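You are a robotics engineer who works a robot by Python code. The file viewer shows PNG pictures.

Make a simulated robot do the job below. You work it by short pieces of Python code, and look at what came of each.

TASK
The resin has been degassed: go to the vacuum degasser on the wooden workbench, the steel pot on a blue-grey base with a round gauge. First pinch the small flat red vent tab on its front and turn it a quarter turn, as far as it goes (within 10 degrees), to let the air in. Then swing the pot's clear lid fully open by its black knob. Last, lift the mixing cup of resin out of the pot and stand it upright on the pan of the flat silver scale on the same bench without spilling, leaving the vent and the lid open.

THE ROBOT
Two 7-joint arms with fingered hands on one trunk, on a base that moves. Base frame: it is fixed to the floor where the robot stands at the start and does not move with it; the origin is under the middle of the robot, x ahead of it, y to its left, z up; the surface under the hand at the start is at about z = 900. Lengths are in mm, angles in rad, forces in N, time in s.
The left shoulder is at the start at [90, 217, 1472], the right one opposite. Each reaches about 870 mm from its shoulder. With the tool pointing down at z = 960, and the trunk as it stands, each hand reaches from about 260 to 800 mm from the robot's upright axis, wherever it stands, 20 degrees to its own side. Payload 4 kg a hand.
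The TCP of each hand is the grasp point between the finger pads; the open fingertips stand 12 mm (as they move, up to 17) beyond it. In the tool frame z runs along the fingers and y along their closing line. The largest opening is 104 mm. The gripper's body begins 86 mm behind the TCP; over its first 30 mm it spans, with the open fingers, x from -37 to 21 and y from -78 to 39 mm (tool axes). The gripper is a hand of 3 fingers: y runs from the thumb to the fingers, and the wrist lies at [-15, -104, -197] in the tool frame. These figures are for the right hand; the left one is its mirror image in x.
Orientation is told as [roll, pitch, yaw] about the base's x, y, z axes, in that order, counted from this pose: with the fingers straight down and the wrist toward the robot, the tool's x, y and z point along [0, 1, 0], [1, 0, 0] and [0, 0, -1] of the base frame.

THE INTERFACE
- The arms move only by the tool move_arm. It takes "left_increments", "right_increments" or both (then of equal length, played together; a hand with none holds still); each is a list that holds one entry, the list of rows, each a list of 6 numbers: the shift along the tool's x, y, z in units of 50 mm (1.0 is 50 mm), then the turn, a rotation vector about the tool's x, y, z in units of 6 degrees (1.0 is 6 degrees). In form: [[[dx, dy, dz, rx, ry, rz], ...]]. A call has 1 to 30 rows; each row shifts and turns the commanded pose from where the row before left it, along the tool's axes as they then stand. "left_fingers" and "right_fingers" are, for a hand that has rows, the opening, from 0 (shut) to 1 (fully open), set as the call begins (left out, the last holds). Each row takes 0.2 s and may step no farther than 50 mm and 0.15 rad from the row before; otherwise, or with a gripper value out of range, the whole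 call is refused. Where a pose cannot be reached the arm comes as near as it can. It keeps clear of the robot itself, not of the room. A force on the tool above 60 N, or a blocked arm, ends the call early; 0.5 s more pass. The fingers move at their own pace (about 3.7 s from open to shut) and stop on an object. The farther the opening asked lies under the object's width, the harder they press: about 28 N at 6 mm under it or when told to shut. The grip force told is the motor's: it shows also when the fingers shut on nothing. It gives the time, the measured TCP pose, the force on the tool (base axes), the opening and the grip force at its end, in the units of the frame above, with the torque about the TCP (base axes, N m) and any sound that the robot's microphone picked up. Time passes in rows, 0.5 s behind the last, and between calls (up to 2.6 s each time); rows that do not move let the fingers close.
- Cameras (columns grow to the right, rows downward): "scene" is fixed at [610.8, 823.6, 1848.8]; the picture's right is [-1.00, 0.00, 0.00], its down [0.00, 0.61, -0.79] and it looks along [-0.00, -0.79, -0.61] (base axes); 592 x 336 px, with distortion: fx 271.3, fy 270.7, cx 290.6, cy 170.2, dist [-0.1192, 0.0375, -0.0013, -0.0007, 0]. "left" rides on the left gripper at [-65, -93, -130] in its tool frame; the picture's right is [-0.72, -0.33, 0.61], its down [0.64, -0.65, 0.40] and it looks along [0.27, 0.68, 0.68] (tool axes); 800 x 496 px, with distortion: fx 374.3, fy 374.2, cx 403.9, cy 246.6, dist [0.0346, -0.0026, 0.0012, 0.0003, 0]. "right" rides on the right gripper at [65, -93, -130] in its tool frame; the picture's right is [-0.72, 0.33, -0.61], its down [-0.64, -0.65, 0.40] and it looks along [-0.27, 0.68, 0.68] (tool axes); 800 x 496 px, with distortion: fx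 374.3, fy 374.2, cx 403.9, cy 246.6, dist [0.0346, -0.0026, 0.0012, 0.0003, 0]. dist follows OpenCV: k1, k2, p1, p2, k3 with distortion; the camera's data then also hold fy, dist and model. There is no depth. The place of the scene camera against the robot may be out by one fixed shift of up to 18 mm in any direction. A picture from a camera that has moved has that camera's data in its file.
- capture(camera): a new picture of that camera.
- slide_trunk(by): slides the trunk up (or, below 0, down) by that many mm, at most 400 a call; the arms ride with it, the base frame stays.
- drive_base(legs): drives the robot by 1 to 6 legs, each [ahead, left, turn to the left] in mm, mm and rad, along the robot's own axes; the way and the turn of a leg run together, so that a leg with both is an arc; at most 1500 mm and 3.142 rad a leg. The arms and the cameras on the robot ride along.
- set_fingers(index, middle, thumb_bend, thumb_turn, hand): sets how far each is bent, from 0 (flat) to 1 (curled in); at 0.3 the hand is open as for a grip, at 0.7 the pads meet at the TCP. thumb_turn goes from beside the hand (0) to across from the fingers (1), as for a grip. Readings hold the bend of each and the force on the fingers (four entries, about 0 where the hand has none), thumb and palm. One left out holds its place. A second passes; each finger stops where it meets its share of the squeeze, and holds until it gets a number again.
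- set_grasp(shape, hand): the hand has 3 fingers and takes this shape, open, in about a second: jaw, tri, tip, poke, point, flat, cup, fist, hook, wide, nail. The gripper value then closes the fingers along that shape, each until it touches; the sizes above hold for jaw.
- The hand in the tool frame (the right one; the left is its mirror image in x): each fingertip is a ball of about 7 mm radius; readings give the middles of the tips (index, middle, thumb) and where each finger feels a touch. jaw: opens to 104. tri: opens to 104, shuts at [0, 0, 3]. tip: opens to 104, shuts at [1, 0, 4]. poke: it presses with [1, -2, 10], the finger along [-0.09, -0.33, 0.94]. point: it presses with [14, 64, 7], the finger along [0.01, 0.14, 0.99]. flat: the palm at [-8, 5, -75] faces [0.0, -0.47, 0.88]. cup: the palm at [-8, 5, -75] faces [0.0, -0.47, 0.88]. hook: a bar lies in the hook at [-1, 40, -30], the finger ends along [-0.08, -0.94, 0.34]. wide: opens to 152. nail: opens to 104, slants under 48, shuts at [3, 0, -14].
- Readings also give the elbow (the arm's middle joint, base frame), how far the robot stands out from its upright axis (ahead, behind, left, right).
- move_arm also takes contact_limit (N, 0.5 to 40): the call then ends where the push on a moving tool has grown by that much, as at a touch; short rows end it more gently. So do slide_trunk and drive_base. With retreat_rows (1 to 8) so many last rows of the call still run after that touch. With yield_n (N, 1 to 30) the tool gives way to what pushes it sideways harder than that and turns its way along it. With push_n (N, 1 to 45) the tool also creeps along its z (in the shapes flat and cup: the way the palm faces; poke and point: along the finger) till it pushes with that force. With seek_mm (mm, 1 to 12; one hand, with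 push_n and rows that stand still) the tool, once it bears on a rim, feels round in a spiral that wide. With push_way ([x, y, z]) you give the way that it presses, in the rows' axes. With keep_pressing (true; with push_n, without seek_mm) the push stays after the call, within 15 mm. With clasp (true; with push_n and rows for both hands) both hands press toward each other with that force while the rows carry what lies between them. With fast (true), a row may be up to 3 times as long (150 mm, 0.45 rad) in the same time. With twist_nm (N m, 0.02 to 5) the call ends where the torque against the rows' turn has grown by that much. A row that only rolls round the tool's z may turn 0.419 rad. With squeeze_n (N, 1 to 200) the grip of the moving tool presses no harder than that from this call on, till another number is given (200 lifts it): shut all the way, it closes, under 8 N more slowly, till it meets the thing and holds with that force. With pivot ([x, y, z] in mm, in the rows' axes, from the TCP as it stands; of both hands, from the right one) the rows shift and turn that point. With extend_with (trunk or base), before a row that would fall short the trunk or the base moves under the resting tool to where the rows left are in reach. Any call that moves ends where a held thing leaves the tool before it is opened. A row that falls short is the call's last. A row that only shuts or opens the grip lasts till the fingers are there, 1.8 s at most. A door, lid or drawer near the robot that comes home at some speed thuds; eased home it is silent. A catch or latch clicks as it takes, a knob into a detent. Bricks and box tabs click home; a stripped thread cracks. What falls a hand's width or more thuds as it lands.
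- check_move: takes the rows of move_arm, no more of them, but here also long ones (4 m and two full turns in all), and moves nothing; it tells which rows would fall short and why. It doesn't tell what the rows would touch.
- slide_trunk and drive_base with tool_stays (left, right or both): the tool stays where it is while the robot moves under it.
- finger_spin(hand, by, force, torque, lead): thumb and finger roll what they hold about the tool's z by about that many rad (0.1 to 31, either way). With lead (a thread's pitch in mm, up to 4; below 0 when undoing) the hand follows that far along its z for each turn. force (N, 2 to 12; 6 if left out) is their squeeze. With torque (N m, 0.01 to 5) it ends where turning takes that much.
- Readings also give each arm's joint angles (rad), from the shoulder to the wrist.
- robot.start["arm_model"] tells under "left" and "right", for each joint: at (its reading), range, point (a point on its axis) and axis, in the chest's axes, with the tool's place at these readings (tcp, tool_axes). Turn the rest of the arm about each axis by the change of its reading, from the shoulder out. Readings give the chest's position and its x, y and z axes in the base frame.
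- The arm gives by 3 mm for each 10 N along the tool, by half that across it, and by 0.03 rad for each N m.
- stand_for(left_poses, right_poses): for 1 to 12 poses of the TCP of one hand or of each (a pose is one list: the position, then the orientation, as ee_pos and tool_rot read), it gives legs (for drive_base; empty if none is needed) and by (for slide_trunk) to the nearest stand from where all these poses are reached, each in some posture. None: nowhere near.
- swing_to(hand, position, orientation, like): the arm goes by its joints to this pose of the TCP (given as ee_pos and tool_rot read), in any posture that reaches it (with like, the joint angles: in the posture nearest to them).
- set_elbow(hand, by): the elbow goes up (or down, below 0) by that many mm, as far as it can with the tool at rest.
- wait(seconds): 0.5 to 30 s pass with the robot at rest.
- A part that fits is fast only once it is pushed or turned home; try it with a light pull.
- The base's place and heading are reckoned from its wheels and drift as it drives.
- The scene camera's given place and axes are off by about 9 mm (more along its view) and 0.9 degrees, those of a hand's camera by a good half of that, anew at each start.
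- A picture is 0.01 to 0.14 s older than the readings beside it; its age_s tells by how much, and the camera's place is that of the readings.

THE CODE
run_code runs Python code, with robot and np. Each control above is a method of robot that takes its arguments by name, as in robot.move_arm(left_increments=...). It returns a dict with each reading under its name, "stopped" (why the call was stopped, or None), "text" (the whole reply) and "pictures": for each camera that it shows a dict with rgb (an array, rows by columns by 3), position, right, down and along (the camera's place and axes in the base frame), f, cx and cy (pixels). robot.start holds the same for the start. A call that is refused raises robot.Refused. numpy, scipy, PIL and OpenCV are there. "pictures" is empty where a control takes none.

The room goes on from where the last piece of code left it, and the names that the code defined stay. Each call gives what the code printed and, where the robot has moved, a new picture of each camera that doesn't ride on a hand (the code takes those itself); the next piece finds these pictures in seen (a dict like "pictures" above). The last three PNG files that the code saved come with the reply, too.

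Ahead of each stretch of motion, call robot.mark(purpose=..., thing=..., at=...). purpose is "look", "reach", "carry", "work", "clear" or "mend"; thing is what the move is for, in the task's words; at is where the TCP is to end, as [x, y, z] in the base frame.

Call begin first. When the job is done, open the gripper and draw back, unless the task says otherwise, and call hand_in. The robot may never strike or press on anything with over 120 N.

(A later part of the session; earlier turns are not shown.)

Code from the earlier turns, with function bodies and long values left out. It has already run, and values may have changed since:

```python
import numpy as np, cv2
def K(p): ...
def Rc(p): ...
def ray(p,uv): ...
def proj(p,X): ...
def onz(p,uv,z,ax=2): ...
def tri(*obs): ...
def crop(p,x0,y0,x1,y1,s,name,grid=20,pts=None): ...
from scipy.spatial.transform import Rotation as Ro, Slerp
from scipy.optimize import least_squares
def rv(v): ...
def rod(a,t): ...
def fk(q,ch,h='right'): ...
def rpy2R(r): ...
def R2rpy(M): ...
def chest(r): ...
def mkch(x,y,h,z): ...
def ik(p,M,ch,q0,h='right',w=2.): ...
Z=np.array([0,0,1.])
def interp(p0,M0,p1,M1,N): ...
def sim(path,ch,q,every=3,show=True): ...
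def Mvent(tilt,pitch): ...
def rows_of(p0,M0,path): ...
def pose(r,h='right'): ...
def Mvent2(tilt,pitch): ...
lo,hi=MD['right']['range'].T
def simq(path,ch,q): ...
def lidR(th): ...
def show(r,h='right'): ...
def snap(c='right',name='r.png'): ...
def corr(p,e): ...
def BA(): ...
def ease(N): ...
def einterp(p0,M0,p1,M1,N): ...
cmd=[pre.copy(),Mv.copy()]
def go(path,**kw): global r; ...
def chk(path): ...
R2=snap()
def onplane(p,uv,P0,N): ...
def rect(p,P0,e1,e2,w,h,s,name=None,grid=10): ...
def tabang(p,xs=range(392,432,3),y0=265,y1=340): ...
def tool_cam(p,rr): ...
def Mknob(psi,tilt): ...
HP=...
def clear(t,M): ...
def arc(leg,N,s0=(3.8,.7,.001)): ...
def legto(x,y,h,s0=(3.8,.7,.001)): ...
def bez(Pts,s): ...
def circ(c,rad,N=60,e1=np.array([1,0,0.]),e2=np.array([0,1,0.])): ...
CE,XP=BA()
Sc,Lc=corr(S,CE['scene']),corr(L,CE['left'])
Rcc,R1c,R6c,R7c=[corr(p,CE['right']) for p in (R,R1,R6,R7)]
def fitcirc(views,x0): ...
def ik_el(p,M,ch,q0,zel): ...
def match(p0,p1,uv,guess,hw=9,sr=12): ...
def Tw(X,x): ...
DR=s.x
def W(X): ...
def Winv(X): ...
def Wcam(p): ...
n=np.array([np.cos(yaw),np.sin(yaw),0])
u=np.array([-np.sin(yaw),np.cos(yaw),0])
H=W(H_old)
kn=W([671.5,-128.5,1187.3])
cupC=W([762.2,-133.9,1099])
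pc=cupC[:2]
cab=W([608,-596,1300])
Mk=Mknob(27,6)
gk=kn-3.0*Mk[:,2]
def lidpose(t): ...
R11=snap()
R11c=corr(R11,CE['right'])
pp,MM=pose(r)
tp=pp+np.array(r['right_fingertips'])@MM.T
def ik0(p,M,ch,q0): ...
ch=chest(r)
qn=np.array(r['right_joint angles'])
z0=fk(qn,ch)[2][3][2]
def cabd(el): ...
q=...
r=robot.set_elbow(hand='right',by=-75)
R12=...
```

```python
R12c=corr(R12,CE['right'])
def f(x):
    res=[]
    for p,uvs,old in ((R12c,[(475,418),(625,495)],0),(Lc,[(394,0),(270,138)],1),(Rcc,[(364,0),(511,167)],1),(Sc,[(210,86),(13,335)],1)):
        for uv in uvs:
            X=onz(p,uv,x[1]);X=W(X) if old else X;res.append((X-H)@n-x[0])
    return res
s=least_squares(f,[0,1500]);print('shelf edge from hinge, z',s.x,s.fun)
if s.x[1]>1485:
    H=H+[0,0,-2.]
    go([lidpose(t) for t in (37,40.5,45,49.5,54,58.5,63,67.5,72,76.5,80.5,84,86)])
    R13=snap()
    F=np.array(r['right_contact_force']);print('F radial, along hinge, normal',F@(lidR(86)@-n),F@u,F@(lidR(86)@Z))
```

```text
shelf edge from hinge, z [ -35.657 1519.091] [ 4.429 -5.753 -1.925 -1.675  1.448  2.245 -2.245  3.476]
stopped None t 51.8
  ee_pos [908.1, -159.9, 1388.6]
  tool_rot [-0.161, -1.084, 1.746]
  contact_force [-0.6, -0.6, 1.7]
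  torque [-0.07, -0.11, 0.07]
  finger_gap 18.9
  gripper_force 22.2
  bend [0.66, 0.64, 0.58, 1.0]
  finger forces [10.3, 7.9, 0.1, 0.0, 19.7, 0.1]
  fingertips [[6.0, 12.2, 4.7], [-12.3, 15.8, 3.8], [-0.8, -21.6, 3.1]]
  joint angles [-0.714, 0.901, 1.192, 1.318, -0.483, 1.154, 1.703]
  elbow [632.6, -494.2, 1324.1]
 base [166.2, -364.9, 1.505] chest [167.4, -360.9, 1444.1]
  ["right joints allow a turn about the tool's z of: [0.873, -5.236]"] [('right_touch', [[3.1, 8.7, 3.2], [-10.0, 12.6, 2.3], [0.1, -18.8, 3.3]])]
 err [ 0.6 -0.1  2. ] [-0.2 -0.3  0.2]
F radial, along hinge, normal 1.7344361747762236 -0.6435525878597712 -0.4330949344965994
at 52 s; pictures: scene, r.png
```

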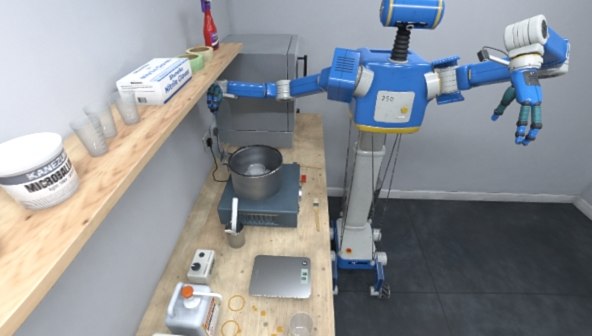

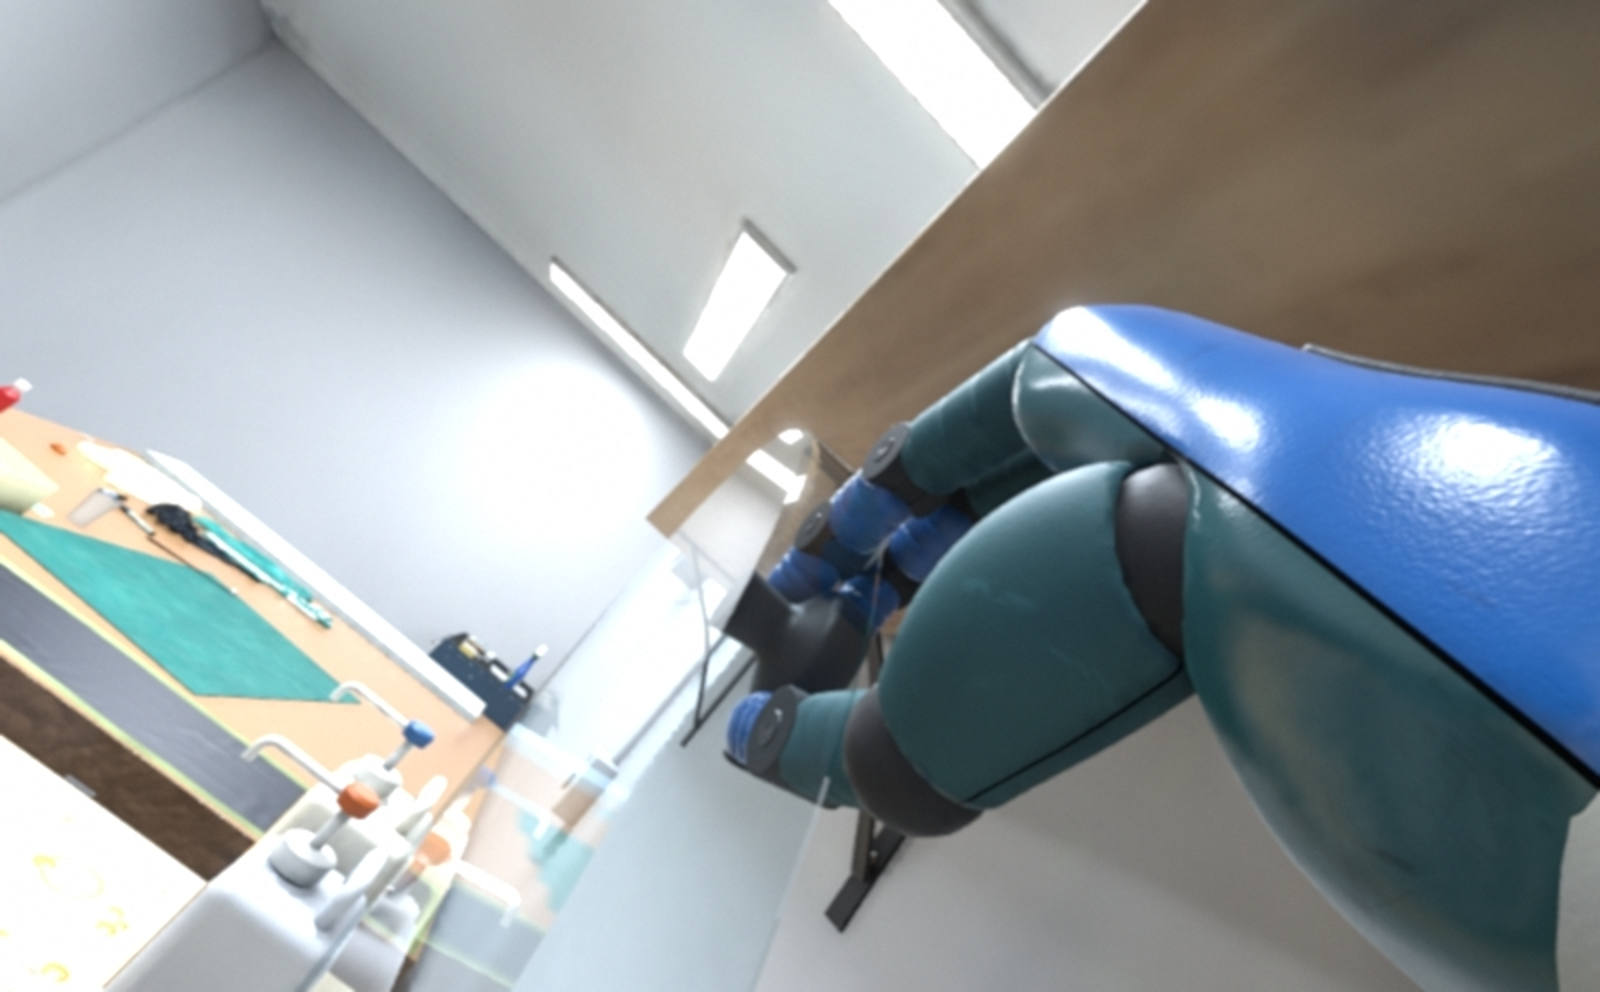

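```python
R13c=corr(R13,CE['right'])
def Wp(p):
    q=dict(p);q['position']=W(p['position'])
    for k in('right','down','along'): q[k]=rv([0,0,DR[3]])@p[k]
    return q
X,e=tri((R13c,(416,461.5)),(Wp(Lc),(402.3,93)));print(X,e,'wall depth',(X-H)@n)
X,e=tri((Wp(R1c),(85,98)),(Wp(corr(R2,CE['right'])),(61.5,144)));print(X,e,'wall depth',(X-H)@n)
X,e=tri((R13c,(342,372)),(R12c,(298.5,468)));print(X,e,'wall depth',(X-H)@n)
print('plug',(W(XP['plug1'])-H)@n,[((W(onz(Lc,uv,899))-H)@n).round() for uv in((540,192),(395,300))],[((W(onz(Rcc,uv,899))-H)@n).round() for uv in((70,0),(340,247))])
q=np.array(r['right_joint angles'])
for t in (90,95,100,105,110):
    p,M=lidpose(t);print(t,((p+HP@M.T-H)@n).round())
crop(Wcam(seen['scene']),180,60,330,180,8,'a.png',10,pts=np.vstack([fk(q,chest(r))[2][3:],H,lidpose(86)[0]]))
```

```text
[1100.2   66.8 1329.9] [0.2, 0.2] wall depth 186.81134729585483
[1045.3 -454.2 1322.6] [0.5, 0.5] wall depth 171.3705014958568
[1146.5  608.9 1331.4] [0.3, 0.3] wall depth 192.08497580142844
plug 166.0777925223833 [np.float64(184.0), np.float64(190.0)] [np.float64(196.0), np.float64(188.0)]
90 [ 19.  36.  29.  20.  43.  34.  39.  50. -21.  66.]
95 [42. 59. 45. 44. 68. 52. 63. 70. -3. 85.]
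100 [ 65.  81.  61.  68.  91.  70.  87.  89.  15. 103.]
105 [ 87. 103.  76.  91. 115.  88. 110. 108.  32. 121.]
110 [108. 124.  91. 114. 137. 104. 132. 126.  50. 138.]
at 52 s; pictures: a.png
```

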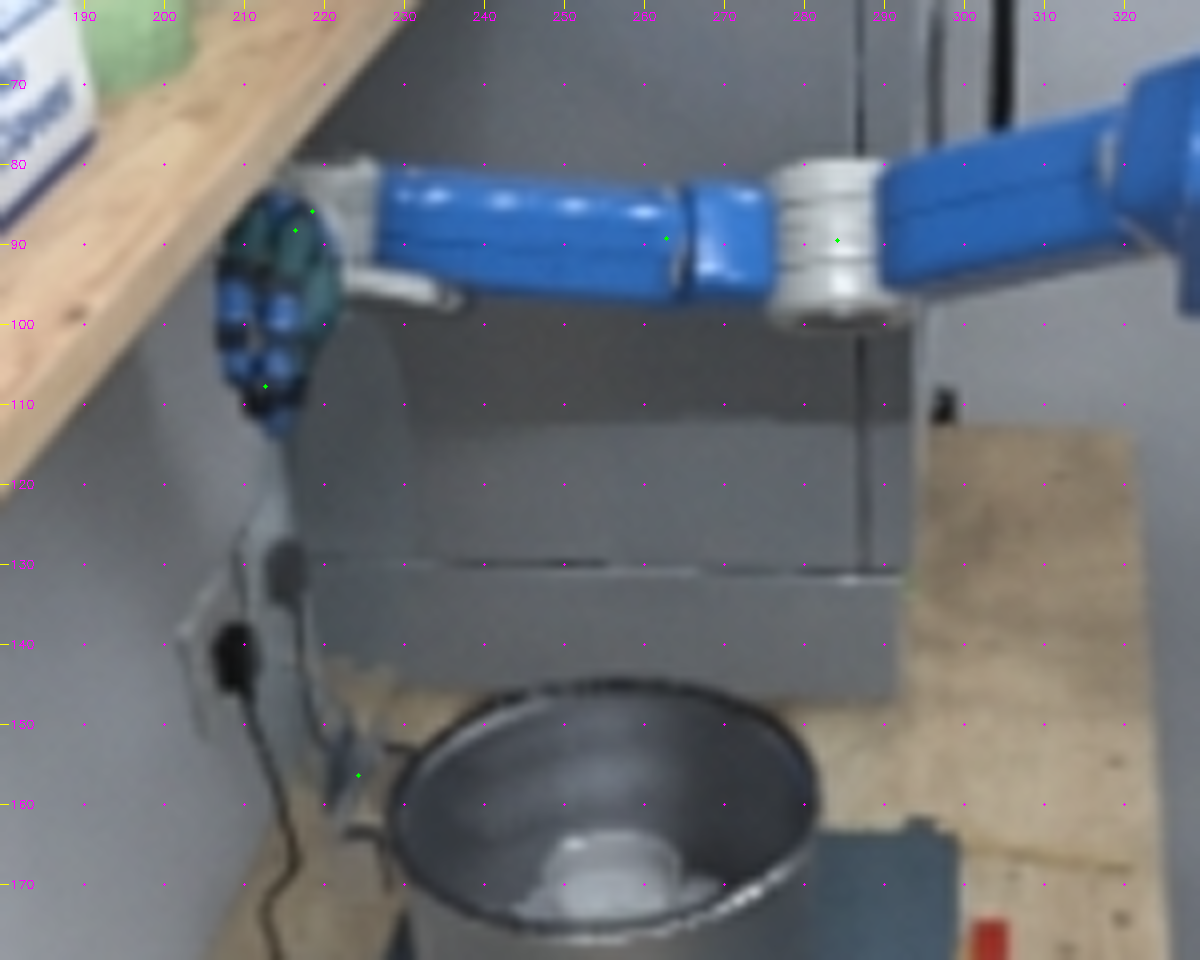

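```python
Pw=H+187*n
bs=[(onplane(Wp(p),uv,Pw,n)-H)@u for p,uv in((R1c,(79,102)),(R1c,(91,94)),(corr(R2,CE['right']),(55,148)),(corr(R2,CE['right']),(69,141)))];print('bracket along hinge',bs)
if max(bs)<-275:
    path=[lidpose(t) for t in np.arange(87,107.1,1.0)]
    go(path,contact_limit=6)
    def lidang(r):
        d=np.array(r['right_ee_pos'])-H;d0=gk-H
        return np.degrees(np.arctan2(d[2],-d@n)-np.arctan2(d0[2],-d0@n))
    th=lidang(r);print('angle',th)
    R14=snap()
    F=np.array(r['right_contact_force']);print('F radial, along hinge, normal',F@(lidR(th)@-n),F@u,F@(lidR(th)@Z))
```

```text
bracket along hinge [np.float64(-279.51497595305864), np.float64(-301.1908623009757), np.float64(-280.9838595104349), np.float64(-301.96018734639387)]
stopped stopped in row 18 (right hand): the force on the tool changed by as much as was asked; the commanded pose now lies on the row's line, as far along as the tool got t 55.8
  ee_pos [963.9, -164.2, 1379.1]
  tool_rot [0.445, -1.075, 1.209]
  contact_force [-5.8, -0.7, -0.1]
  torque [-0.06, -0.22, 0.17]
  finger_gap 18.6
  gripper_force 22.2
  bend [0.66, 0.64, 0.58, 1.0]
  finger forces [20.2, 9.9, 0.0, 0.0, 23.2, 0.1]
  fingertips [[6.0, 12.2, 4.7], [-10.9, 15.5, 3.9], [-1.6, -21.7, 1.9]]
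  joint angles [-0.614, 1.075, 1.084, 0.915, -0.398, 1.279, 1.843]
  elbow [668.9, -449.5, 1350.3]
 base [166.3, -364.9, 1.505] chest [164.2, -359.9, 1444.7]
  ["right joints allow a turn about the tool's z of: [0.873, -0.349]", "stopped in row 18 (right hand): the force on the tool changed by as much as was asked; the commanded pose now lies on the row's line, as far along as the tool got"] [('right_touch', [[2.5, 10.2, 2.6], [-9.8, 11.1, 3.2], [-0.1, -17.9, 3.5]])]
 err [-23.8   1.7  11.8] [-0.6 -5.1  0.3]
angle 100.33911723500265
F radial, along hinge, normal -1.1268814617804541 -1.135540474824255 -5.61966956334013
at 56 s; pictures: scene, r.png
```

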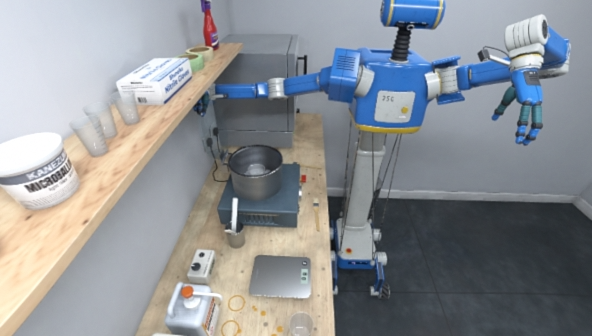

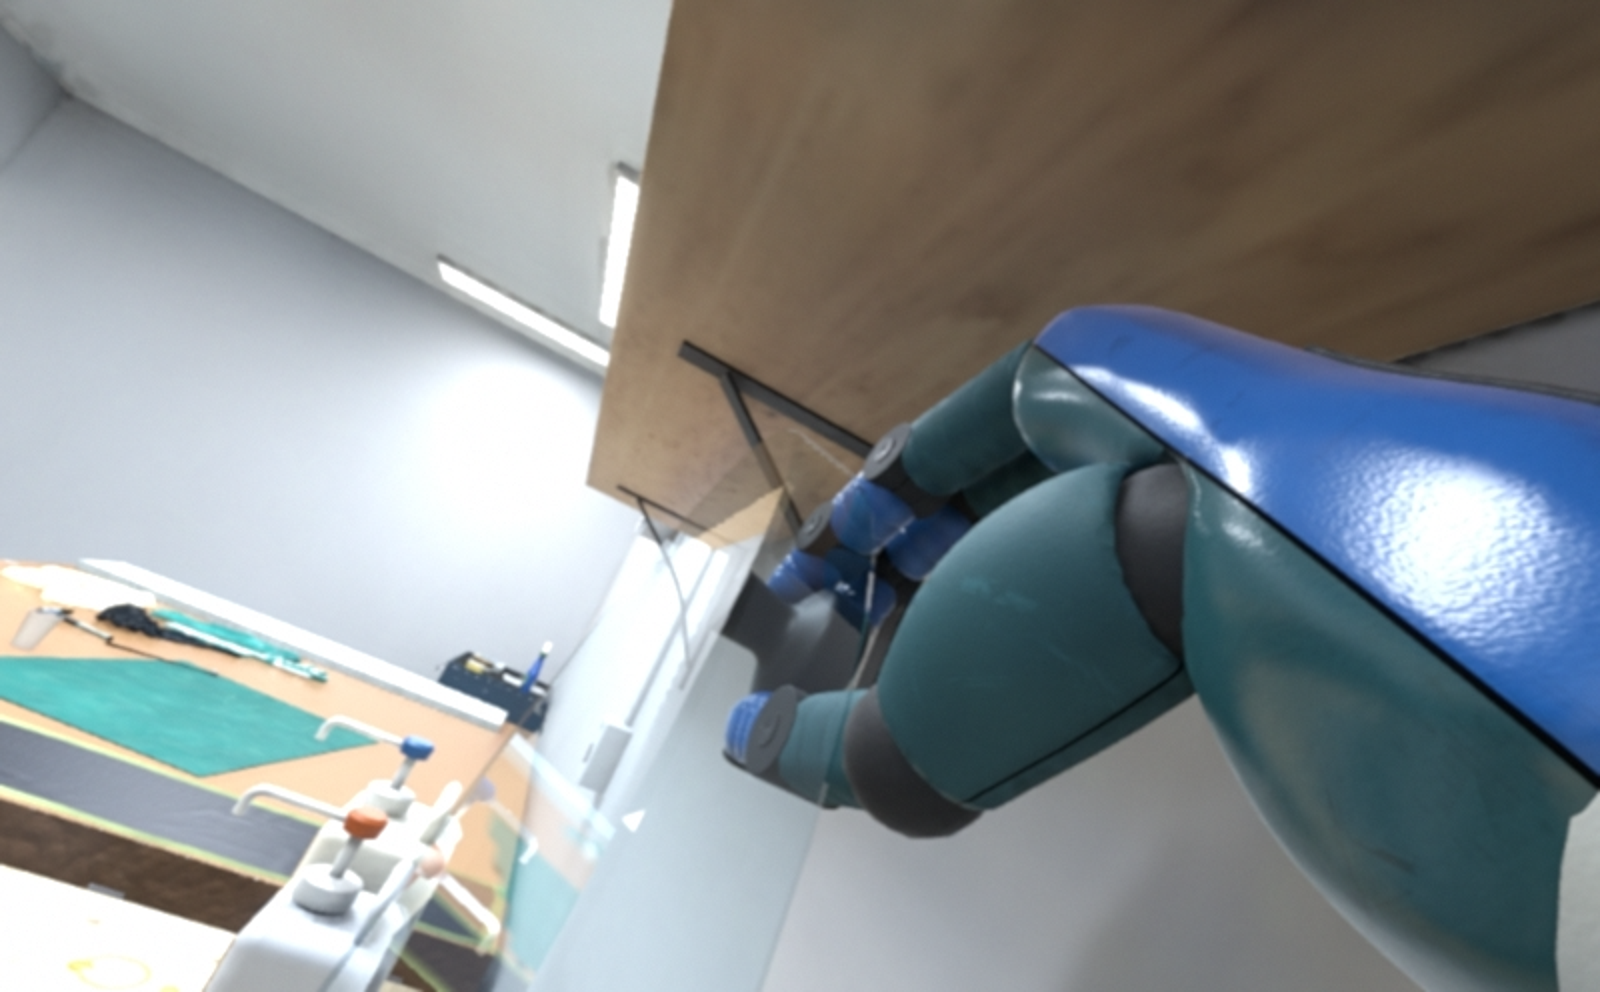

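```python
Xb=np.array([1146.5,608.9,1331.4])
br=np.array([onplane(R12c,uv,Xb,u) for uv in((312,465),(330,453),(348,440),(366,416),(381,395))]);br=np.c_[(br-H)@n,br[:,2]];print(br)
brp=np.vstack([np.linspace(br[i],br[i+1],6) for i in range(4)]+[np.linspace([185,1322],[185,1515],12),np.linspace([-5,1512],[185,1512],12)])
HS=np.array([[0,-33.5,3,8],[0,-38,-16,9],[0,-38.5,-31,10],[0,-39,-47,13],[3,-35,-70,19],[3,-38,-92,20],
[6,33.5,4,7.5],[7,39,-10,8.5],[9,43,-32,10],[10,34,-50,11],[11,25,-68,13],[-11,33.5,4,7.5],[-12,41,-10,8.5],[-13,47,-34,10],[-14,27,-72,14],
[-5,0,-90,27],[-8,-35,-110,30],[-15,-62,-140,35],[-15,-82,-168,40],[-15,-104,-197,55],[65,-93,-130,25],[45,-100,-160,28]])
Lr,Lw=lidR(100)@-n,lidR(100)@Z
def cyl(X,c,ax,rad,h0,h1):
    d=X-c;h=d@ax;rr=np.linalg.norm(d-h[...,None]*ax,axis=-1);a=rr-rad;b=np.maximum(h0-h,h-h1)
    return np.hypot(np.maximum(a,0),np.maximum(b,0))+np.minimum(np.maximum(a,b),0)
def dists(X,rad):
    d=(X-H)@n;v=(X-H)@u;z=X[...,2]
    o={'lid':cyl(X,H+133*Lr,Lw,125,-11,6),'knob':cyl(X,H+224*Lr,Lw,16,5,36),'pot':cyl(X,np.r_[pc,0],Z,120,1000,1151),
     'shelf':np.hypot(np.maximum(-36-d,0),np.maximum(1515-z,0)),'wall':187-d,'cab':v-(cab-H)@u,
     'brk':np.hypot(np.linalg.norm(np.stack([d,z],-1)[...,None,:]-brp,axis=-1).min(-1)-3,np.maximum(np.abs(v+290.5)-12,0))}
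    return {k:a-rad for k,a in o.items()}
def Mcup(a,t):
    y=rv(-Z*np.radians(a))@u;M=np.array([np.cross(y,-Z),y,-Z]).T
    return M@rv([-np.radians(t),0,0])
Mc=Mcup(22,3);print(Mc)
gc=np.r_[pc,1088.]+1.2*Mc[:,0];pg=gc+[0,0,95]
ps,Ms=pose(r)
print({k:a.min().round(1) for k,a in dists(ps+HS[:,:3]@Ms.T,HS[:,3]).items()})
from scipy.special import comb
NC=8;ss=np.linspace(0,1,61);Bm=np.array([comb(NC-1,i)*ss**i*(1-ss)**(NC-1-i) for i in range(NC)]).T
rend=Ro.from_matrix(Mc@Ms.T).as_rotvec()
marg={'lid':np.minimum(5+ss*70,22),'knob':np.minimum(5+ss*60,15),'pot':15+0*ss,'shelf':35+0*ss,'wall':25+0*ss,'cab':40+0*ss,'brk':np.minimum(12+ss*100,25)}
def unpack(x):
    C=np.vstack([np.r_[ps,0,0,0],x.reshape(-1,6),np.r_[pg,rend*200]]);Y=Bm@C
    return Y[:,:3],Ro.from_rotvec(Y[:,3:]/200).as_matrix()@Ms,Y
def f(x):
    p,M,Y=unpack(x);X=p[:,None]+np.einsum('tij,kj->tki',M,HS[:,:3]);D=dists(X,HS[:,3])
    return np.concatenate([(np.diff(Y,axis=0)*[1,1,1,.8,.8,.8]).ravel(),4*np.diff(Y,2,axis=0).ravel()]+[3*np.maximum(marg[k][:,None]-D[k],0).ravel() for k in D])
x0=np.array([np.r_[ps-60*u,0,0,0],np.r_[ps-160*u,0,0,-60],np.r_[ps-200*u-40*n,0,0,-100],np.r_[ps-170*u-130*n,rend*60],np.r_[ps-80*u-190*n-50*Z,rend*130],np.r_[pg+60*Z,rend*190]]).ravel()
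s=least_squares(f,x0,max_nfev=150);pT,MT,Y=unpack(s.x)
q=np.array(r['right_joint angles']);ch=mkch(166.5,-360,1.502,1444.5)
for i in range(61):
    q,e=ik0(pT[i],MT[i],ch,q)
    if i%3==0:
        D=dists(pT[i]+HS[:,:3]@MT[i].T,HS[:,3]);pts=fk(q,ch)[2];fa=np.linspace(pts[3],pts[5],8)
        print(i,np.round([(pT[i]-H)@n,(pT[i]-H)@u,pT[i][2]]),np.degrees(Y[i,3:]/200).round(),{k:int(a.min()) for k,a in D.items() if a.min()<40},q.round(1),'el',pts[3].round(),min(cabd(x) for x in fa))
```

```text
[[ 189.09  1360.537]
 [ 167.585 1399.727]
 [ 142.954 1440.352]
 [  92.316 1481.406]
 [  45.681 1517.132]]
[[-0.896  0.443  0.023]
 [ 0.443  0.895  0.047]
 [ 0.     0.052 -0.999]]
{'lid': np.float64(8.7), 'knob': np.float64(7.4), 'pot': np.float64(203.8), 'shelf': np.float64(69.5), 'wall': np.float64(25.9), 'cab': np.float64(192.7), 'brk': np.float64(31.3)}
0 [  68.   -3. 1379.] [0. 0. 0.] {'lid': 8, 'knob': 7, 'wall': 25, 'brk': 31} [-0.6  1.1  1.1  0.9 -0.4  1.3  1.8] el [ 670. -449. 1349.] 161.0
3 [  70.  -33. 1379.] [-1. -2. -3.] {'lid': 10, 'knob': 10, 'wall': 37, 'brk': 21} [-0.7  1.   1.1  1.  -0.4  1.2  1.8] el [ 656. -475. 1347.] 135.0
6 [  72.  -62. 1379.] [-2. -4. -6.] {'lid': 13, 'knob': 29, 'brk': 22} [-0.8  1.   1.2  1.  -0.4  1.2  1.8] el [ 644. -495. 1348.] 114.0
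9 [  71.  -87. 1381.] [-4. -6. -8.] {'lid': 16, 'brk': 25} [-0.8  0.9  1.2  1.1 -0.4  1.2  1.8] el [ 632. -513. 1351.] 95.0
12 [  65. -108. 1383.] [ -6.  -8. -10.] {'lid': 18, 'brk': 30} [-0.9  0.9  1.3  1.1 -0.5  1.2  1.8] el [ 619. -530. 1354.] 76.0
15 [  53. -123. 1384.] [ -8.  -9. -11.] {'lid': 23, 'brk': 38} [-0.9  0.8  1.3  1.2 -0.5  1.2  1.8] el [ 603. -548. 1357.] 58.0
18 [  38. -133. 1383.] [-11. -10. -11.] {'lid': 27} [-1.   0.8  1.3  1.3 -0.5  1.1  1.8] el [ 586. -564. 1360.] 44.0
21 [  20. -137. 1379.] [-13. -10. -12.] {'lid': 27, 'shelf': 39} [-1.   0.7  1.3  1.4 -0.5  1.1  1.8] el [ 569. -578. 1363.] 38.0
24 [   2. -135. 1373.] [-16. -10. -12.] {'lid': 21, 'shelf': 36} [-1.1  0.7  1.3  1.5 -0.5  1.   1.9] el [ 553. -590. 1368.] 27.0
27 [ -15. -130. 1363.] [-19.  -9. -13.] {'lid': 23, 'shelf': 34} [-1.1  0.6  1.3  1.6 -0.6  1.   1.9] el [ 538. -601. 1374.] 28.0
30 [ -31. -122. 1350.] [-22.  -9. -13.] {'lid': 32, 'shelf': 36} [-1.2  0.6  1.3  1.7 -0.6  0.9  2. ] el [ 528. -605. 1371.] 35.0
33 [ -44. -111. 1335.] [-26.  -8. -14.] {} [-1.2  0.6  1.3  1.8 -0.8  0.9  2.1] el [ 522. -607. 1368.] 39.0
36 [ -56.  -99. 1319.] [-29.  -7. -15.] {} [-1.2  0.6  1.3  1.9 -0.9  0.8  2.2] el [ 519. -608. 1366.] 44.0
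39 [ -66.  -87. 1302.] [-33.  -6. -16.] {} [-1.2  0.6  1.2  2.  -1.   0.8  2.3] el [ 521. -607. 1365.] 49.0
42 [ -75.  -74. 1284.] [-37.  -5. -16.] {} [-1.2  0.6  1.2  2.  -1.2  0.8  2.5] el [ 526. -605. 1367.] 49.0
45 [ -84.  -62. 1267.] [-42.  -3. -17.] {} [-1.2  0.6  1.1  2.1 -1.3  0.7  2.6] el [ 534. -602. 1370.] 49.0
48 [ -94.  -49. 1251.] [-46.  -2. -17.] {} [-1.2  0.7  1.1  2.1 -1.5  0.7  2.8] el [ 544. -597. 1374.] 50.0
51 [-103.  -37. 1234.] [-50.  -1. -18.] {} [-1.2  0.7  1.1  2.1 -1.6  0.8  2.9] el [ 558. -591. 1380.] 45.0
54 [-114.  -25. 1217.] [-54.   0. -18.] {} [-0.9  0.6  1.1  2.2 -1.8  1.1  3. ] el [ 556. -556. 1302.] 66.0
57 [-124.  -12. 1200.] [-58.   1. -19.] {'pot': 34} [-0.6  0.5  1.1  2.2 -2.   1.3  3. ] el [ 551. -503. 1236.] 114.0
60 [-134.    0. 1183.] [-62.   2. -19.] {'pot': 19} [-0.5  0.5  1.   2.2 -2.2  1.5  3. ] el [ 547. -461. 1204.] 154.0
at 56 s; pictures: none, as the robot has not moved
```

```python
sc_=np.array([onz(Sc,uv,916) for uv in [(255,254.6),(310.5,257.2),(310.7,297.8),(248.2,294.2)]]);print('scale corners',sc_.round())
scC=W(sc_.mean(0))+12*n;print(scC,'tare',W(XP['tare']),'logo',W(XP['logo']))
qn=np.array(r['right_joint angles'])
for by in (-30,-60):
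    q=qn
    for s_ in (.33,.66,1): q=ik_el(ps,Ms,ch,q,1349+by*s_)
    print('by',by,q.round(2),fk(q,ch)[2][3].round())
    for i in range(37):
        q,e=ik0(pT[i],MT[i],ch,q)
        if i in(15,21,27,36):
            pts=fk(q,ch)[2];print('  ',i,q.round(2),pts[3].round(),pts[5].round(),min(cabd(x) for x in np.linspace(pts[3],pts[5],8)))
    qm=q
    for a in (-30,-10,10):
        Mx=Mcup(a,3);q=qm;out=[]
        for seg in (interp(pT[36],MT[36],pg,Mx,12),interp(pg,Mx,gc,Mx,4),interp(gc,Mx,gc+170*Z,Mx,5),interp(gc+170*Z,Mx,scC+250*Z,Mx,10),interp(scC+250*Z,Mx,scC+70*Z,Mx,5)):
            E=0
            for p,M in seg: q,e=ik0(p,M,ch,q);E=max(E,e)
            print('     a',a,q.round(2),round(E,1),fk(q,ch)[2][3].round())
print('natural branch')
for a in (20,45,70):
    Mx=Mcup(a,3);q,e=ik(pg,Mx,ch,np.array([-0.3,0.4,0.9,2.1,0.8,-1.3,0.3]));print('a',a,q.round(2),e,fk(q,ch)[2][3].round())
    for seg in (interp(pg,Mx,gc,Mx,4),interp(gc,Mx,gc+170*Z,Mx,5),interp(gc+170*Z,Mx,scC+250*Z,Mx,10),interp(scC+250*Z,Mx,scC+70*Z,Mx,5)):
        E=0
        for p,M in seg: q,e=ik0(p,M,ch,q);E=max(E,e)
        print('     ',q.round(2),round(E,1),fk(q,ch)[2][3].round())
```

```text
scale corners [[750. 186. 916.]
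 [532. 198. 916.]
 [540. 365. 916.]
 [758. 352. 916.]]
[665.603 263.704 916.   ] tare [565.295 214.672 917.097] logo [745.911 256.214 914.164]
by -30 [-0.43  1.02  1.27  0.92 -0.74  1.36  1.98] [ 670. -422. 1319.]
   15 [-0.73  0.8   1.49  1.23 -0.8   1.3   1.97] [ 611. -514. 1312.] [ 918. -505. 1406.] 92.0
   21 [-0.81  0.69  1.51  1.43 -0.84  1.24  2.04] [ 579. -542. 1307.] [ 878. -512. 1420.] 67.0
   27 [-0.88  0.59  1.47  1.64 -0.91  1.15  2.13] [ 548. -563. 1304.] [ 838. -498. 1425.] 53.0
   36 [-0.98  0.53  1.35  1.9  -1.09  0.98  2.32] [ 521. -585. 1315.] [ 793. -447. 1418.] 57.0
     a -30 [-0.87  1.    0.87  1.78 -1.26  1.25  2.09] 0.0 [ 642. -506. 1363.]
     a -30 [-0.76  0.92  0.65  1.67 -1.34  1.15  1.95] 0.0 [ 632. -495. 1322.]
     a -30 [-0.92  1.06  1.05  1.81 -1.19  1.36  2.2 ] 0.0 [ 650. -505. 1389.]
     a -30 [ 0.64  1.04 -0.34  1.08 -1.63  1.09  2.47] 0.0 [ 657. -146. 1342.]
     a -30 [ 0.68  0.74 -0.34  0.54 -1.58  0.89  1.98] 0.0 [ 591. -103. 1286.]
     a -10 [-0.99  0.95  0.89  1.94 -1.42  1.01  2.48] 0.0 [ 623. -534. 1374.]
     a -10 [-0.87  0.88  0.65  1.83 -1.51  0.9   2.35] 0.0 [ 614. -523. 1332.]
     a -10 [-1.04  1.    1.1   1.97 -1.34  1.14  2.56] 0.0 [ 630. -534. 1399.]
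     a -10 [ 1.38  1.38 -1.84  1.32 -1.09  0.38  2.97] 1.9 [ 671. -135. 1501.]
     a -10 [ 0.9   1.04 -1.51  0.9  -0.91  0.28  2.56] 0.0 [ 639. -107. 1361.]
     a 10 [-1.05  0.9   0.89  2.09 -1.74  0.88  3.  ] 0.0 [ 609. -550. 1380.]
     a 10 [-0.94  0.84  0.63  1.97 -1.87  0.74  2.92] 0.0 [ 601. -540. 1338.]
     a 10 [-0.77  0.8   1.13  2.13 -1.76  1.36  3.  ] 0.1 [ 609. -515. 1310.]
     a 10 [ 0.56  0.42  0.42  1.42 -2.86  1.41  3.  ] 0.5 [ 532. -117. 1222.]
     a 10 [ 0.46  0.34  0.4   1.05 -2.85  0.93  2.9 ] 0.0 [ 511. -139. 1195.]
by -60 [-0.07  0.98  1.63  0.92 -1.34  1.62  2.13] [ 675. -348. 1292.]
   15 [-0.31  0.84  1.84  1.22 -1.37  1.65  2.15] [ 641. -418. 1268.] [ 918. -505. 1406.] 124.0
   21 [-0.34  0.74  1.86  1.43 -1.39  1.66  2.24] [ 619. -431. 1248.] [ 878. -512. 1420.] 114.0
   27 [-0.34  0.64  1.83  1.64 -1.44  1.66  2.34] [ 594. -435. 1225.] [ 838. -498. 1425.] 126.0
   36 [-0.34  0.5   1.71  1.9  -1.59  1.63  2.47] [ 560. -434. 1197.] [ 793. -447. 1418.] 169.0
     a -30 [-0.33  0.65  1.09  1.81 -1.73  1.85  2.14] 0.0 [ 600. -411. 1219.]
     a -30 [-0.34  0.53  0.99  1.69 -1.85  1.71  1.94] 0.0 [ 567. -414. 1194.]
     a -30 [-0.31  0.79  1.17  1.83 -1.62  1.94  2.29] 0.0 [ 632. -403. 1249.]
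     a -30 [ 0.62  0.7   0.24  1.08 -2.17  1.41  2.35] 0.0 [ 599. -116. 1280.]
     a -30 [ 0.67  0.58  0.24  0.53 -2.13  1.04  1.92] 0.0 [ 565.  -95. 1267.]
     a -10 [-0.34  0.54  1.14  1.96 -1.9   1.74  2.42] 0.0 [ 572. -419. 1199.]
     a -10 [-0.35  0.4   1.04  1.85 -2.    1.58  2.22] 0.0 [ 531. -421. 1176.]
     a -10 [-0.32  0.69  1.22  1.99 -1.79  1.85  2.57] 0.0 [ 611. -410. 1229.]
     a -10 [ 0.54  0.64  0.27  1.29 -2.42  1.35  2.76] 0.0 [ 586. -133. 1251.]
     a -10 [ 0.5   0.51  0.25  0.89 -2.39  0.93  2.48] 0.0 [ 553. -135. 1221.]
     a 10 [-0.33  0.44  1.15  2.12 -2.12  1.68  2.7 ] 0.0 [ 544. -416. 1181.]
     a 10 [-0.35  0.28  1.05  2.   -2.22  1.48  2.51] 0.0 [ 496. -418. 1159.]
     a 10 [-0.3   0.61  1.23  2.14 -2.02  1.83  2.85] 0.0 [ 592. -406. 1210.]
     a 10 [ 0.56  0.42  0.42  1.42 -2.86  1.41  3.  ] 0.5 [ 532. -117. 1222.]
     a 10 [ 0.46  0.34  0.4   1.05 -2.85  0.93  2.9 ] 0.0 [ 511. -139. 1195.]
natural branch
a 20 [-0.57  0.54  1.01  2.18  1.02 -1.42 -0.12] 0.016407256685058595 [ 556. -482. 1224.]
      [-0.56  0.39  0.87  2.06  0.91 -1.23 -0.28] 0.0 [ 513. -480. 1197.]
      [-0.56  0.69  1.15  2.21  1.15 -1.57 -0.01] 0.0 [ 597. -475. 1254.]
      [ 0.49  0.72  0.04  1.45  0.44 -1.32  0.37] 0.0 [ 602. -150. 1254.]
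      [ 0.42  0.56 -0.04  1.09  0.34 -0.87  0.34] 0.0 [ 563. -159. 1213.]
a 45 [-0.55  0.51  0.92  2.31  0.65 -1.5   0.36] 0.04272449481902775 [ 550. -476. 1215.]
      [-0.57  0.35  0.76  2.18  0.5  -1.25  0.28] 0.0 [ 501. -480. 1192.]
      [-0.51  0.67  1.07  2.34  0.81 -1.69  0.44] 0.0 [ 596. -461. 1243.]
      [ 0.56  0.67 -0.05  1.43  0.16 -1.5   0.82] 0.0 [ 586. -127. 1255.]
      [ 0.48  0.53 -0.14  1.06  0.02 -1.06  0.94] 0.0 [ 549. -139. 1216.]
a 70 [-0.51  0.58  0.78  2.35  0.35 -1.72  0.85] 0.07863654109432601 [ 570. -459. 1219.]
      [-0.56  0.45  0.6   2.22  0.17 -1.45  0.87] 0.0 [ 526. -474. 1200.]
      [-0.43  0.73  0.93  2.39  0.51 -1.94  0.85] 0.0 [ 613. -433. 1242.]
      [ 0.68  0.63 -0.15  1.29 -0.   -1.71  1.21] 0.0 [ 567.  -92. 1272.]
      [ 0.63  0.48 -0.23  0.87 -0.1  -1.28  1.4 ] 0.0 [ 529.  -96. 1238.]
at 56 s; pictures: none, as the robot has not moved
```

```python
robot.mark(purpose='clear',thing="lid's black knob",at=pT[24].tolist())
r=robot.set_elbow(hand='right',by=-48);show(r);print(lidang(r),np.degrees(Ro.from_matrix(pose(r)[1]@Mk.T).as_rotvec())@u)
Mc=Mcup(-18,3);gc=np.r_[pc,1088.]+1.2*Mc[:,0];pg=gc+[0,0,95]
ps,Ms=lidpose(100.6)[0],lidpose(101.5)[1]
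rend=Ro.from_matrix(Mc@Ms.T).as_rotvec()
marg['pot']=28+0*ss;marg['lid']=np.minimum(5+ss*70,25)
s=least_squares(f,s.x,max_nfev=150);pT,MT,Y=unpack(s.x)
q=np.array(r['right_joint angles'])
for i in range(61):
    q,e=ik0(pT[i],MT[i],ch,q)
    if i%3==0:
        D=dists(pT[i]+HS[:,:3]@MT[i].T,HS[:,3]);pts=fk(q,ch)[2];fa=np.linspace(pts[3],pts[5],8)
        print(i,np.round([(pT[i]-H)@n,(pT[i]-H)@u,pT[i][2]]),np.degrees(Y[i,3:]/200).round(),{k:int(a.min()) for k,a in D.items() if a.min()<40},q.round(1),'el',pts[3].round(),min(cabd(x) for x in fa))
cmd[:]=list(pose(r))
chk([(pT[i],MT[i]) for i in range(3,61,3)]+[(gc,Mc),(gc+170*Z,Mc),(scC+250*Z,Mc),(scC+70*Z,Mc)])
```

```text
stopped None t 57.0
  ee_pos [963.9, -164.1, 1379.1]
  tool_rot [0.471, -1.074, 1.183]
  contact_force [-4.9, -1.8, -0.3]
  torque [-0.08, -0.23, 0.14]
  finger_gap 18.2
  gripper_force 22.5
  bend [0.66, 0.63, 0.58, 1.0]
  finger forces [19.1, 10.0, 0.0, 0.0, 22.8, 0.1]
  fingertips [[6.0, 12.2, 4.7], [-10.9, 15.5, 3.9], [-1.6, -21.7, 1.9]]
  joint angles [-0.298, 0.984, 1.414, 0.927, -0.972, 1.443, 2.068]
  elbow [668.8, -394.5, 1301.9]
 base [166.2, -365.0, 1.505] chest [163.4, -359.4, 1444.2]
  [] [('right_touch', [[2.7, 10.0, 3.4], [-9.4, 11.6, 2.9], [-0.5, -18.2, 2.8]])]
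100.33731933986323 102.54759296306744
0 [  69.   -2. 1376.] [0. 0. 0.] {'lid': 9, 'knob': 9, 'wall': 26, 'brk': 33} [-0.3  1.   1.4  0.9 -1.   1.4  2. ] el [ 670. -395. 1301.] 215.0
3 [  70.  -32. 1378.] [-1. -3. -3.] {'lid': 10, 'knob': 10, 'wall': 37, 'brk': 23} [-0.4  0.9  1.5  1.  -1.   1.4  2. ] el [ 659. -415. 1294.] 195.0
6 [  72.  -61. 1381.] [-1. -6. -6.] {'lid': 11, 'knob': 30, 'brk': 23} [-0.4  0.9  1.5  1.  -1.   1.4  2. ] el [ 651. -431. 1292.] 177.0
9 [  70.  -87. 1384.] [-3. -8. -7.] {'lid': 16, 'brk': 25} [-0.5  0.9  1.6  1.1 -1.   1.5  2. ] el [ 645. -446. 1293.] 160.0
12 [  63. -107. 1387.] [ -4. -11.  -7.] {'lid': 18, 'brk': 27} [-0.5  0.9  1.6  1.1 -1.   1.5  2. ] el [ 639. -459. 1294.] 140.0
15 [  52. -121. 1388.] [ -6. -13.  -7.] {'lid': 22, 'brk': 32} [-0.5  0.8  1.6  1.1 -1.   1.5  2. ] el [ 632. -471. 1294.] 126.0
18 [  37. -129. 1388.] [ -8. -15.  -5.] {'lid': 28, 'brk': 35} [-0.6  0.8  1.6  1.2 -1.   1.5  2. ] el [ 624. -480. 1292.] 119.0
21 [  20. -132. 1384.] [-11. -16.  -4.] {'lid': 27, 'brk': 38} [-0.6  0.8  1.6  1.3 -1.   1.5  2. ] el [ 616. -488. 1289.] 118.0
24 [   3. -130. 1377.] [-13. -17.  -2.] {'lid': 24, 'shelf': 37, 'brk': 39} [-0.6  0.8  1.6  1.3 -1.   1.6  2. ] el [ 608. -494. 1284.] 112.0
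27 [ -13. -124. 1367.] [-16. -17.  -0.] {'lid': 28, 'shelf': 35, 'brk': 36} [-0.6  0.7  1.6  1.4 -1.   1.6  2. ] el [ 600. -499. 1279.] 107.0
30 [ -27. -115. 1354.] [-20. -18.   1.] {'lid': 34, 'shelf': 35, 'brk': 32} [-0.6  0.7  1.6  1.5 -1.1  1.5  2. ] el [ 593. -503. 1275.] 103.0
33 [ -40. -105. 1339.] [-23. -18.   3.] {'shelf': 36, 'brk': 30} [-0.6  0.7  1.5  1.6 -1.1  1.5  2.1] el [ 587. -505. 1271.] 101.0
36 [ -51.  -93. 1323.] [-27. -18.   4.] {'shelf': 38, 'brk': 33} [-0.6  0.7  1.5  1.6 -1.1  1.5  2.1] el [ 583. -507. 1269.] 100.0
39 [ -62.  -81. 1306.] [-31. -18.   6.] {'brk': 37} [-0.7  0.7  1.4  1.7 -1.2  1.5  2.1] el [ 581. -509. 1269.] 99.0
42 [ -72.  -70. 1290.] [-35. -18.   7.] {} [-0.7  0.7  1.4  1.7 -1.2  1.5  2.1] el [ 581. -510. 1270.] 98.0
45 [ -81.  -58. 1274.] [-39. -18.   9.] {} [-0.7  0.7  1.3  1.8 -1.3  1.5  2.2] el [ 583. -510. 1272.] 97.0
48 [ -92.  -47. 1258.] [-44. -18.  10.] {} [-0.7  0.7  1.3  1.8 -1.3  1.5  2.2] el [ 587. -510. 1275.] 97.0
51 [-102.  -36. 1242.] [-48. -18.  12.] {} [-0.7  0.7  1.2  1.8 -1.4  1.5  2.2] el [ 591. -508. 1279.] 98.0
54 [-113.  -24. 1225.] [-52. -18.  14.] {} [-0.7  0.7  1.1  1.9 -1.4  1.4  2.3] el [ 597. -505. 1281.] 101.0
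57 [-124.  -12. 1206.] [-56. -18.  15.] {'pot': 39} [-0.7  0.7  1.1  1.9 -1.5  1.4  2.3] el [ 602. -500. 1283.] 106.0
60 [-134.   -0. 1183.] [-59. -19.  17.] {'pot': 19} [-0.7  0.8  1.   1.9 -1.6  1.4  2.3] el [ 608. -492. 1283.] 113.0
every row is in reach
right fingertips at the last pose, as now bent (base frame): [[657.0, 278.0, 984.0], [672.0, 286.0, 984.0], [671.0, 246.0, 984.0]]
at 57 s; pictures: scene
```

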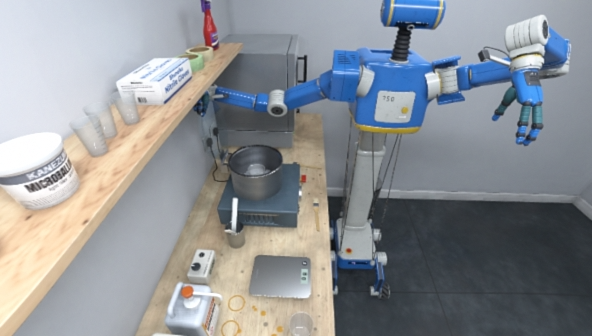

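```python
pm,Mm=pose(r);cmd[:]=[pm+3.3*Lw+[0,1.,0],Mm]
off=pm+0.5*Lw-pT[0]
path=interp(*cmd,pT[0]+off,MT[0],2);path+=[path[-1]]*4
path+=[(pT[i]+off*max(0,1-i/10),MT[i]) for i in (1,2,4,6,8,10,12,15,18,21,24,26)]
robot.mark(purpose='clear',thing="lid's black knob",at=pT[26].tolist())
go(path,right_fingers=0.5)
R15=snap();R15c=corr(R15,CE['right'])
print(min(cabd(x) for x in np.linspace(*fk(np.array(r['right_joint angles']),chest(r))[2][[3,5]],8)))
```

```text
stopped None t 61.0
  ee_pos [876.6, -280.5, 1369.5]
  tool_rot [-0.129, -0.845, 1.664]
  contact_force [0.3, 0.8, -0.6]
  torque [0.0, -0.02, -0.01]
  finger_gap 52.0
  gripper_force 0.0
  bend [0.5, 0.5, 0.5, 1.0]
  finger forces [0.1, 0.0, 0.1, 0.1, 0.1, 0.0]
  fingertips [[5.9, 32.6, 3.9], [-11.5, 33.2, 3.7], [0.2, -34.7, 3.8]]
  joint angles [-0.62, 0.719, 1.623, 1.419, -1.012, 1.552, 2.033]
  elbow [597.6, -497.5, 1278.9]
 base [166.2, -364.9, 1.505] chest [166.1, -360.0, 1444.1]
  ["right joints allow a turn about the tool's z of: [0.873, -1.571]"] []
 err [-2.5  1.2 -1.2] [ 0.1  0.6 -0.3]
106.0
at 61 s; pictures: scene, r.png
```

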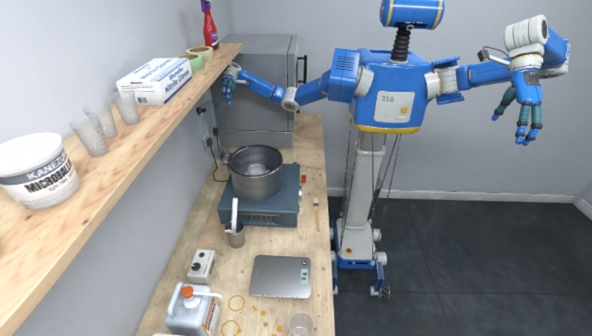

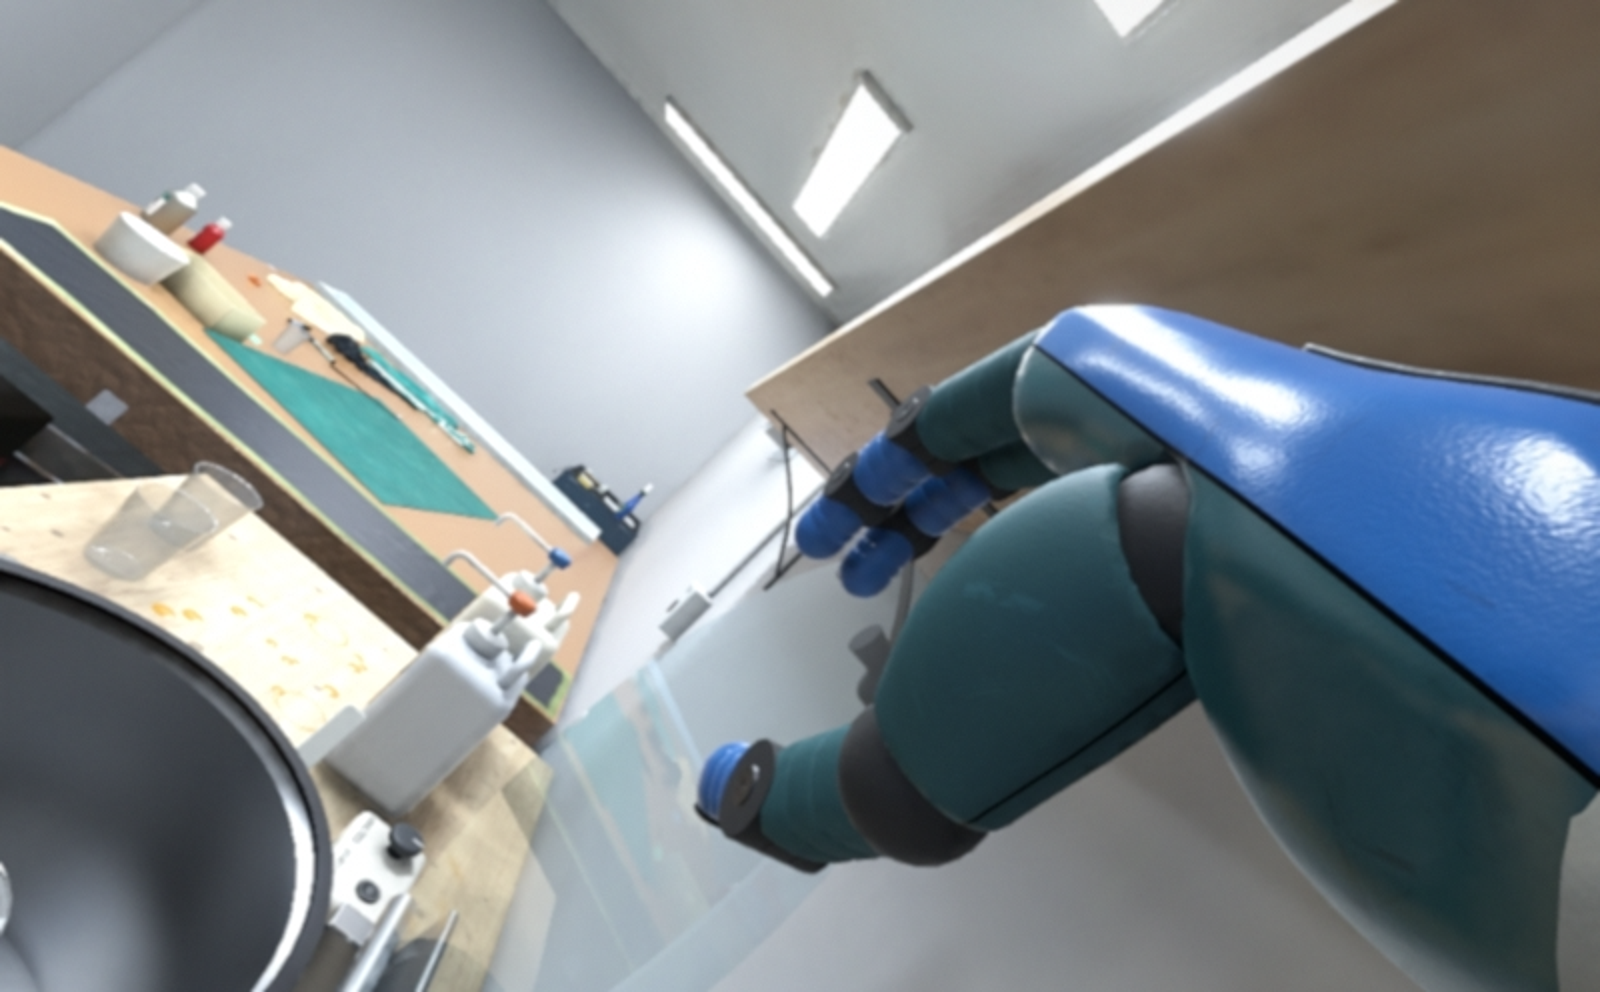

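```python
def knobang(p,uv,w):
    X=onplane(p,uv,kn,u)-H;d0=np.r_[kn[:2],w]-H
    return np.degrees(np.arctan2(X[2],-X@n)-np.arctan2(d0[2],-d0@n)),np.hypot(X[2],X@n)
print('lid angle',knobang(R15c,(434,320),1165))
cmd[:]=list(pose(r))
robot.mark(purpose='reach',thing='mixing cup of resin',at=gc.tolist())
go([(pT[i],MT[i]) for i in (27,29,32,35,38,41,44,47,50,53,56,58,60)],right_fingers=0.96)
R16=snap();R16c=corr(R16,CE['right'])
crop(R16c,160,230,480,496,4,'a.png',20,pts=np.vstack([circ(cupC,37.6),circ(np.r_[pc,1018],26,30),circ(np.r_[pc,1149],119,90)]))
```

```text
lid angle (np.float64(102.08640586621361), np.float64(226.5561781832269))
stopped None t 64.1
  ee_pos [762.6, -146.3, 1183.0]
  tool_rot [0.001, -0.053, 1.81]
  contact_force [-0.7, 0.5, 0.0]
  torque [0.0, -0.01, 0.01]
  finger_gap 97.3
  gripper_force 0.1
  bend [0.32, 0.32, 0.33, 0.98]
  finger forces [0.1, 0.1, 0.0, 0.0, 0.1, 0.1]
  fingertips [[6.6, 55.1, 4.1], [-10.8, 56.6, 4.0], [0.0, -57.2, 2.0]]
  joint angles [-0.665, 0.766, 0.984, 1.895, -1.564, 1.428, 2.346]
  elbow [606.1, -491.1, 1280.5]
 base [166.2, -364.9, 1.505] chest [166.9, -359.6, 1443.0]
  ["right joints allow a turn about the tool's z of: [1.222, -5.585]"] []
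 err [0.4 0.4 0. ] [0.  0.1 0. ]
at 64 s; pictures: scene, r.png, a.png
```

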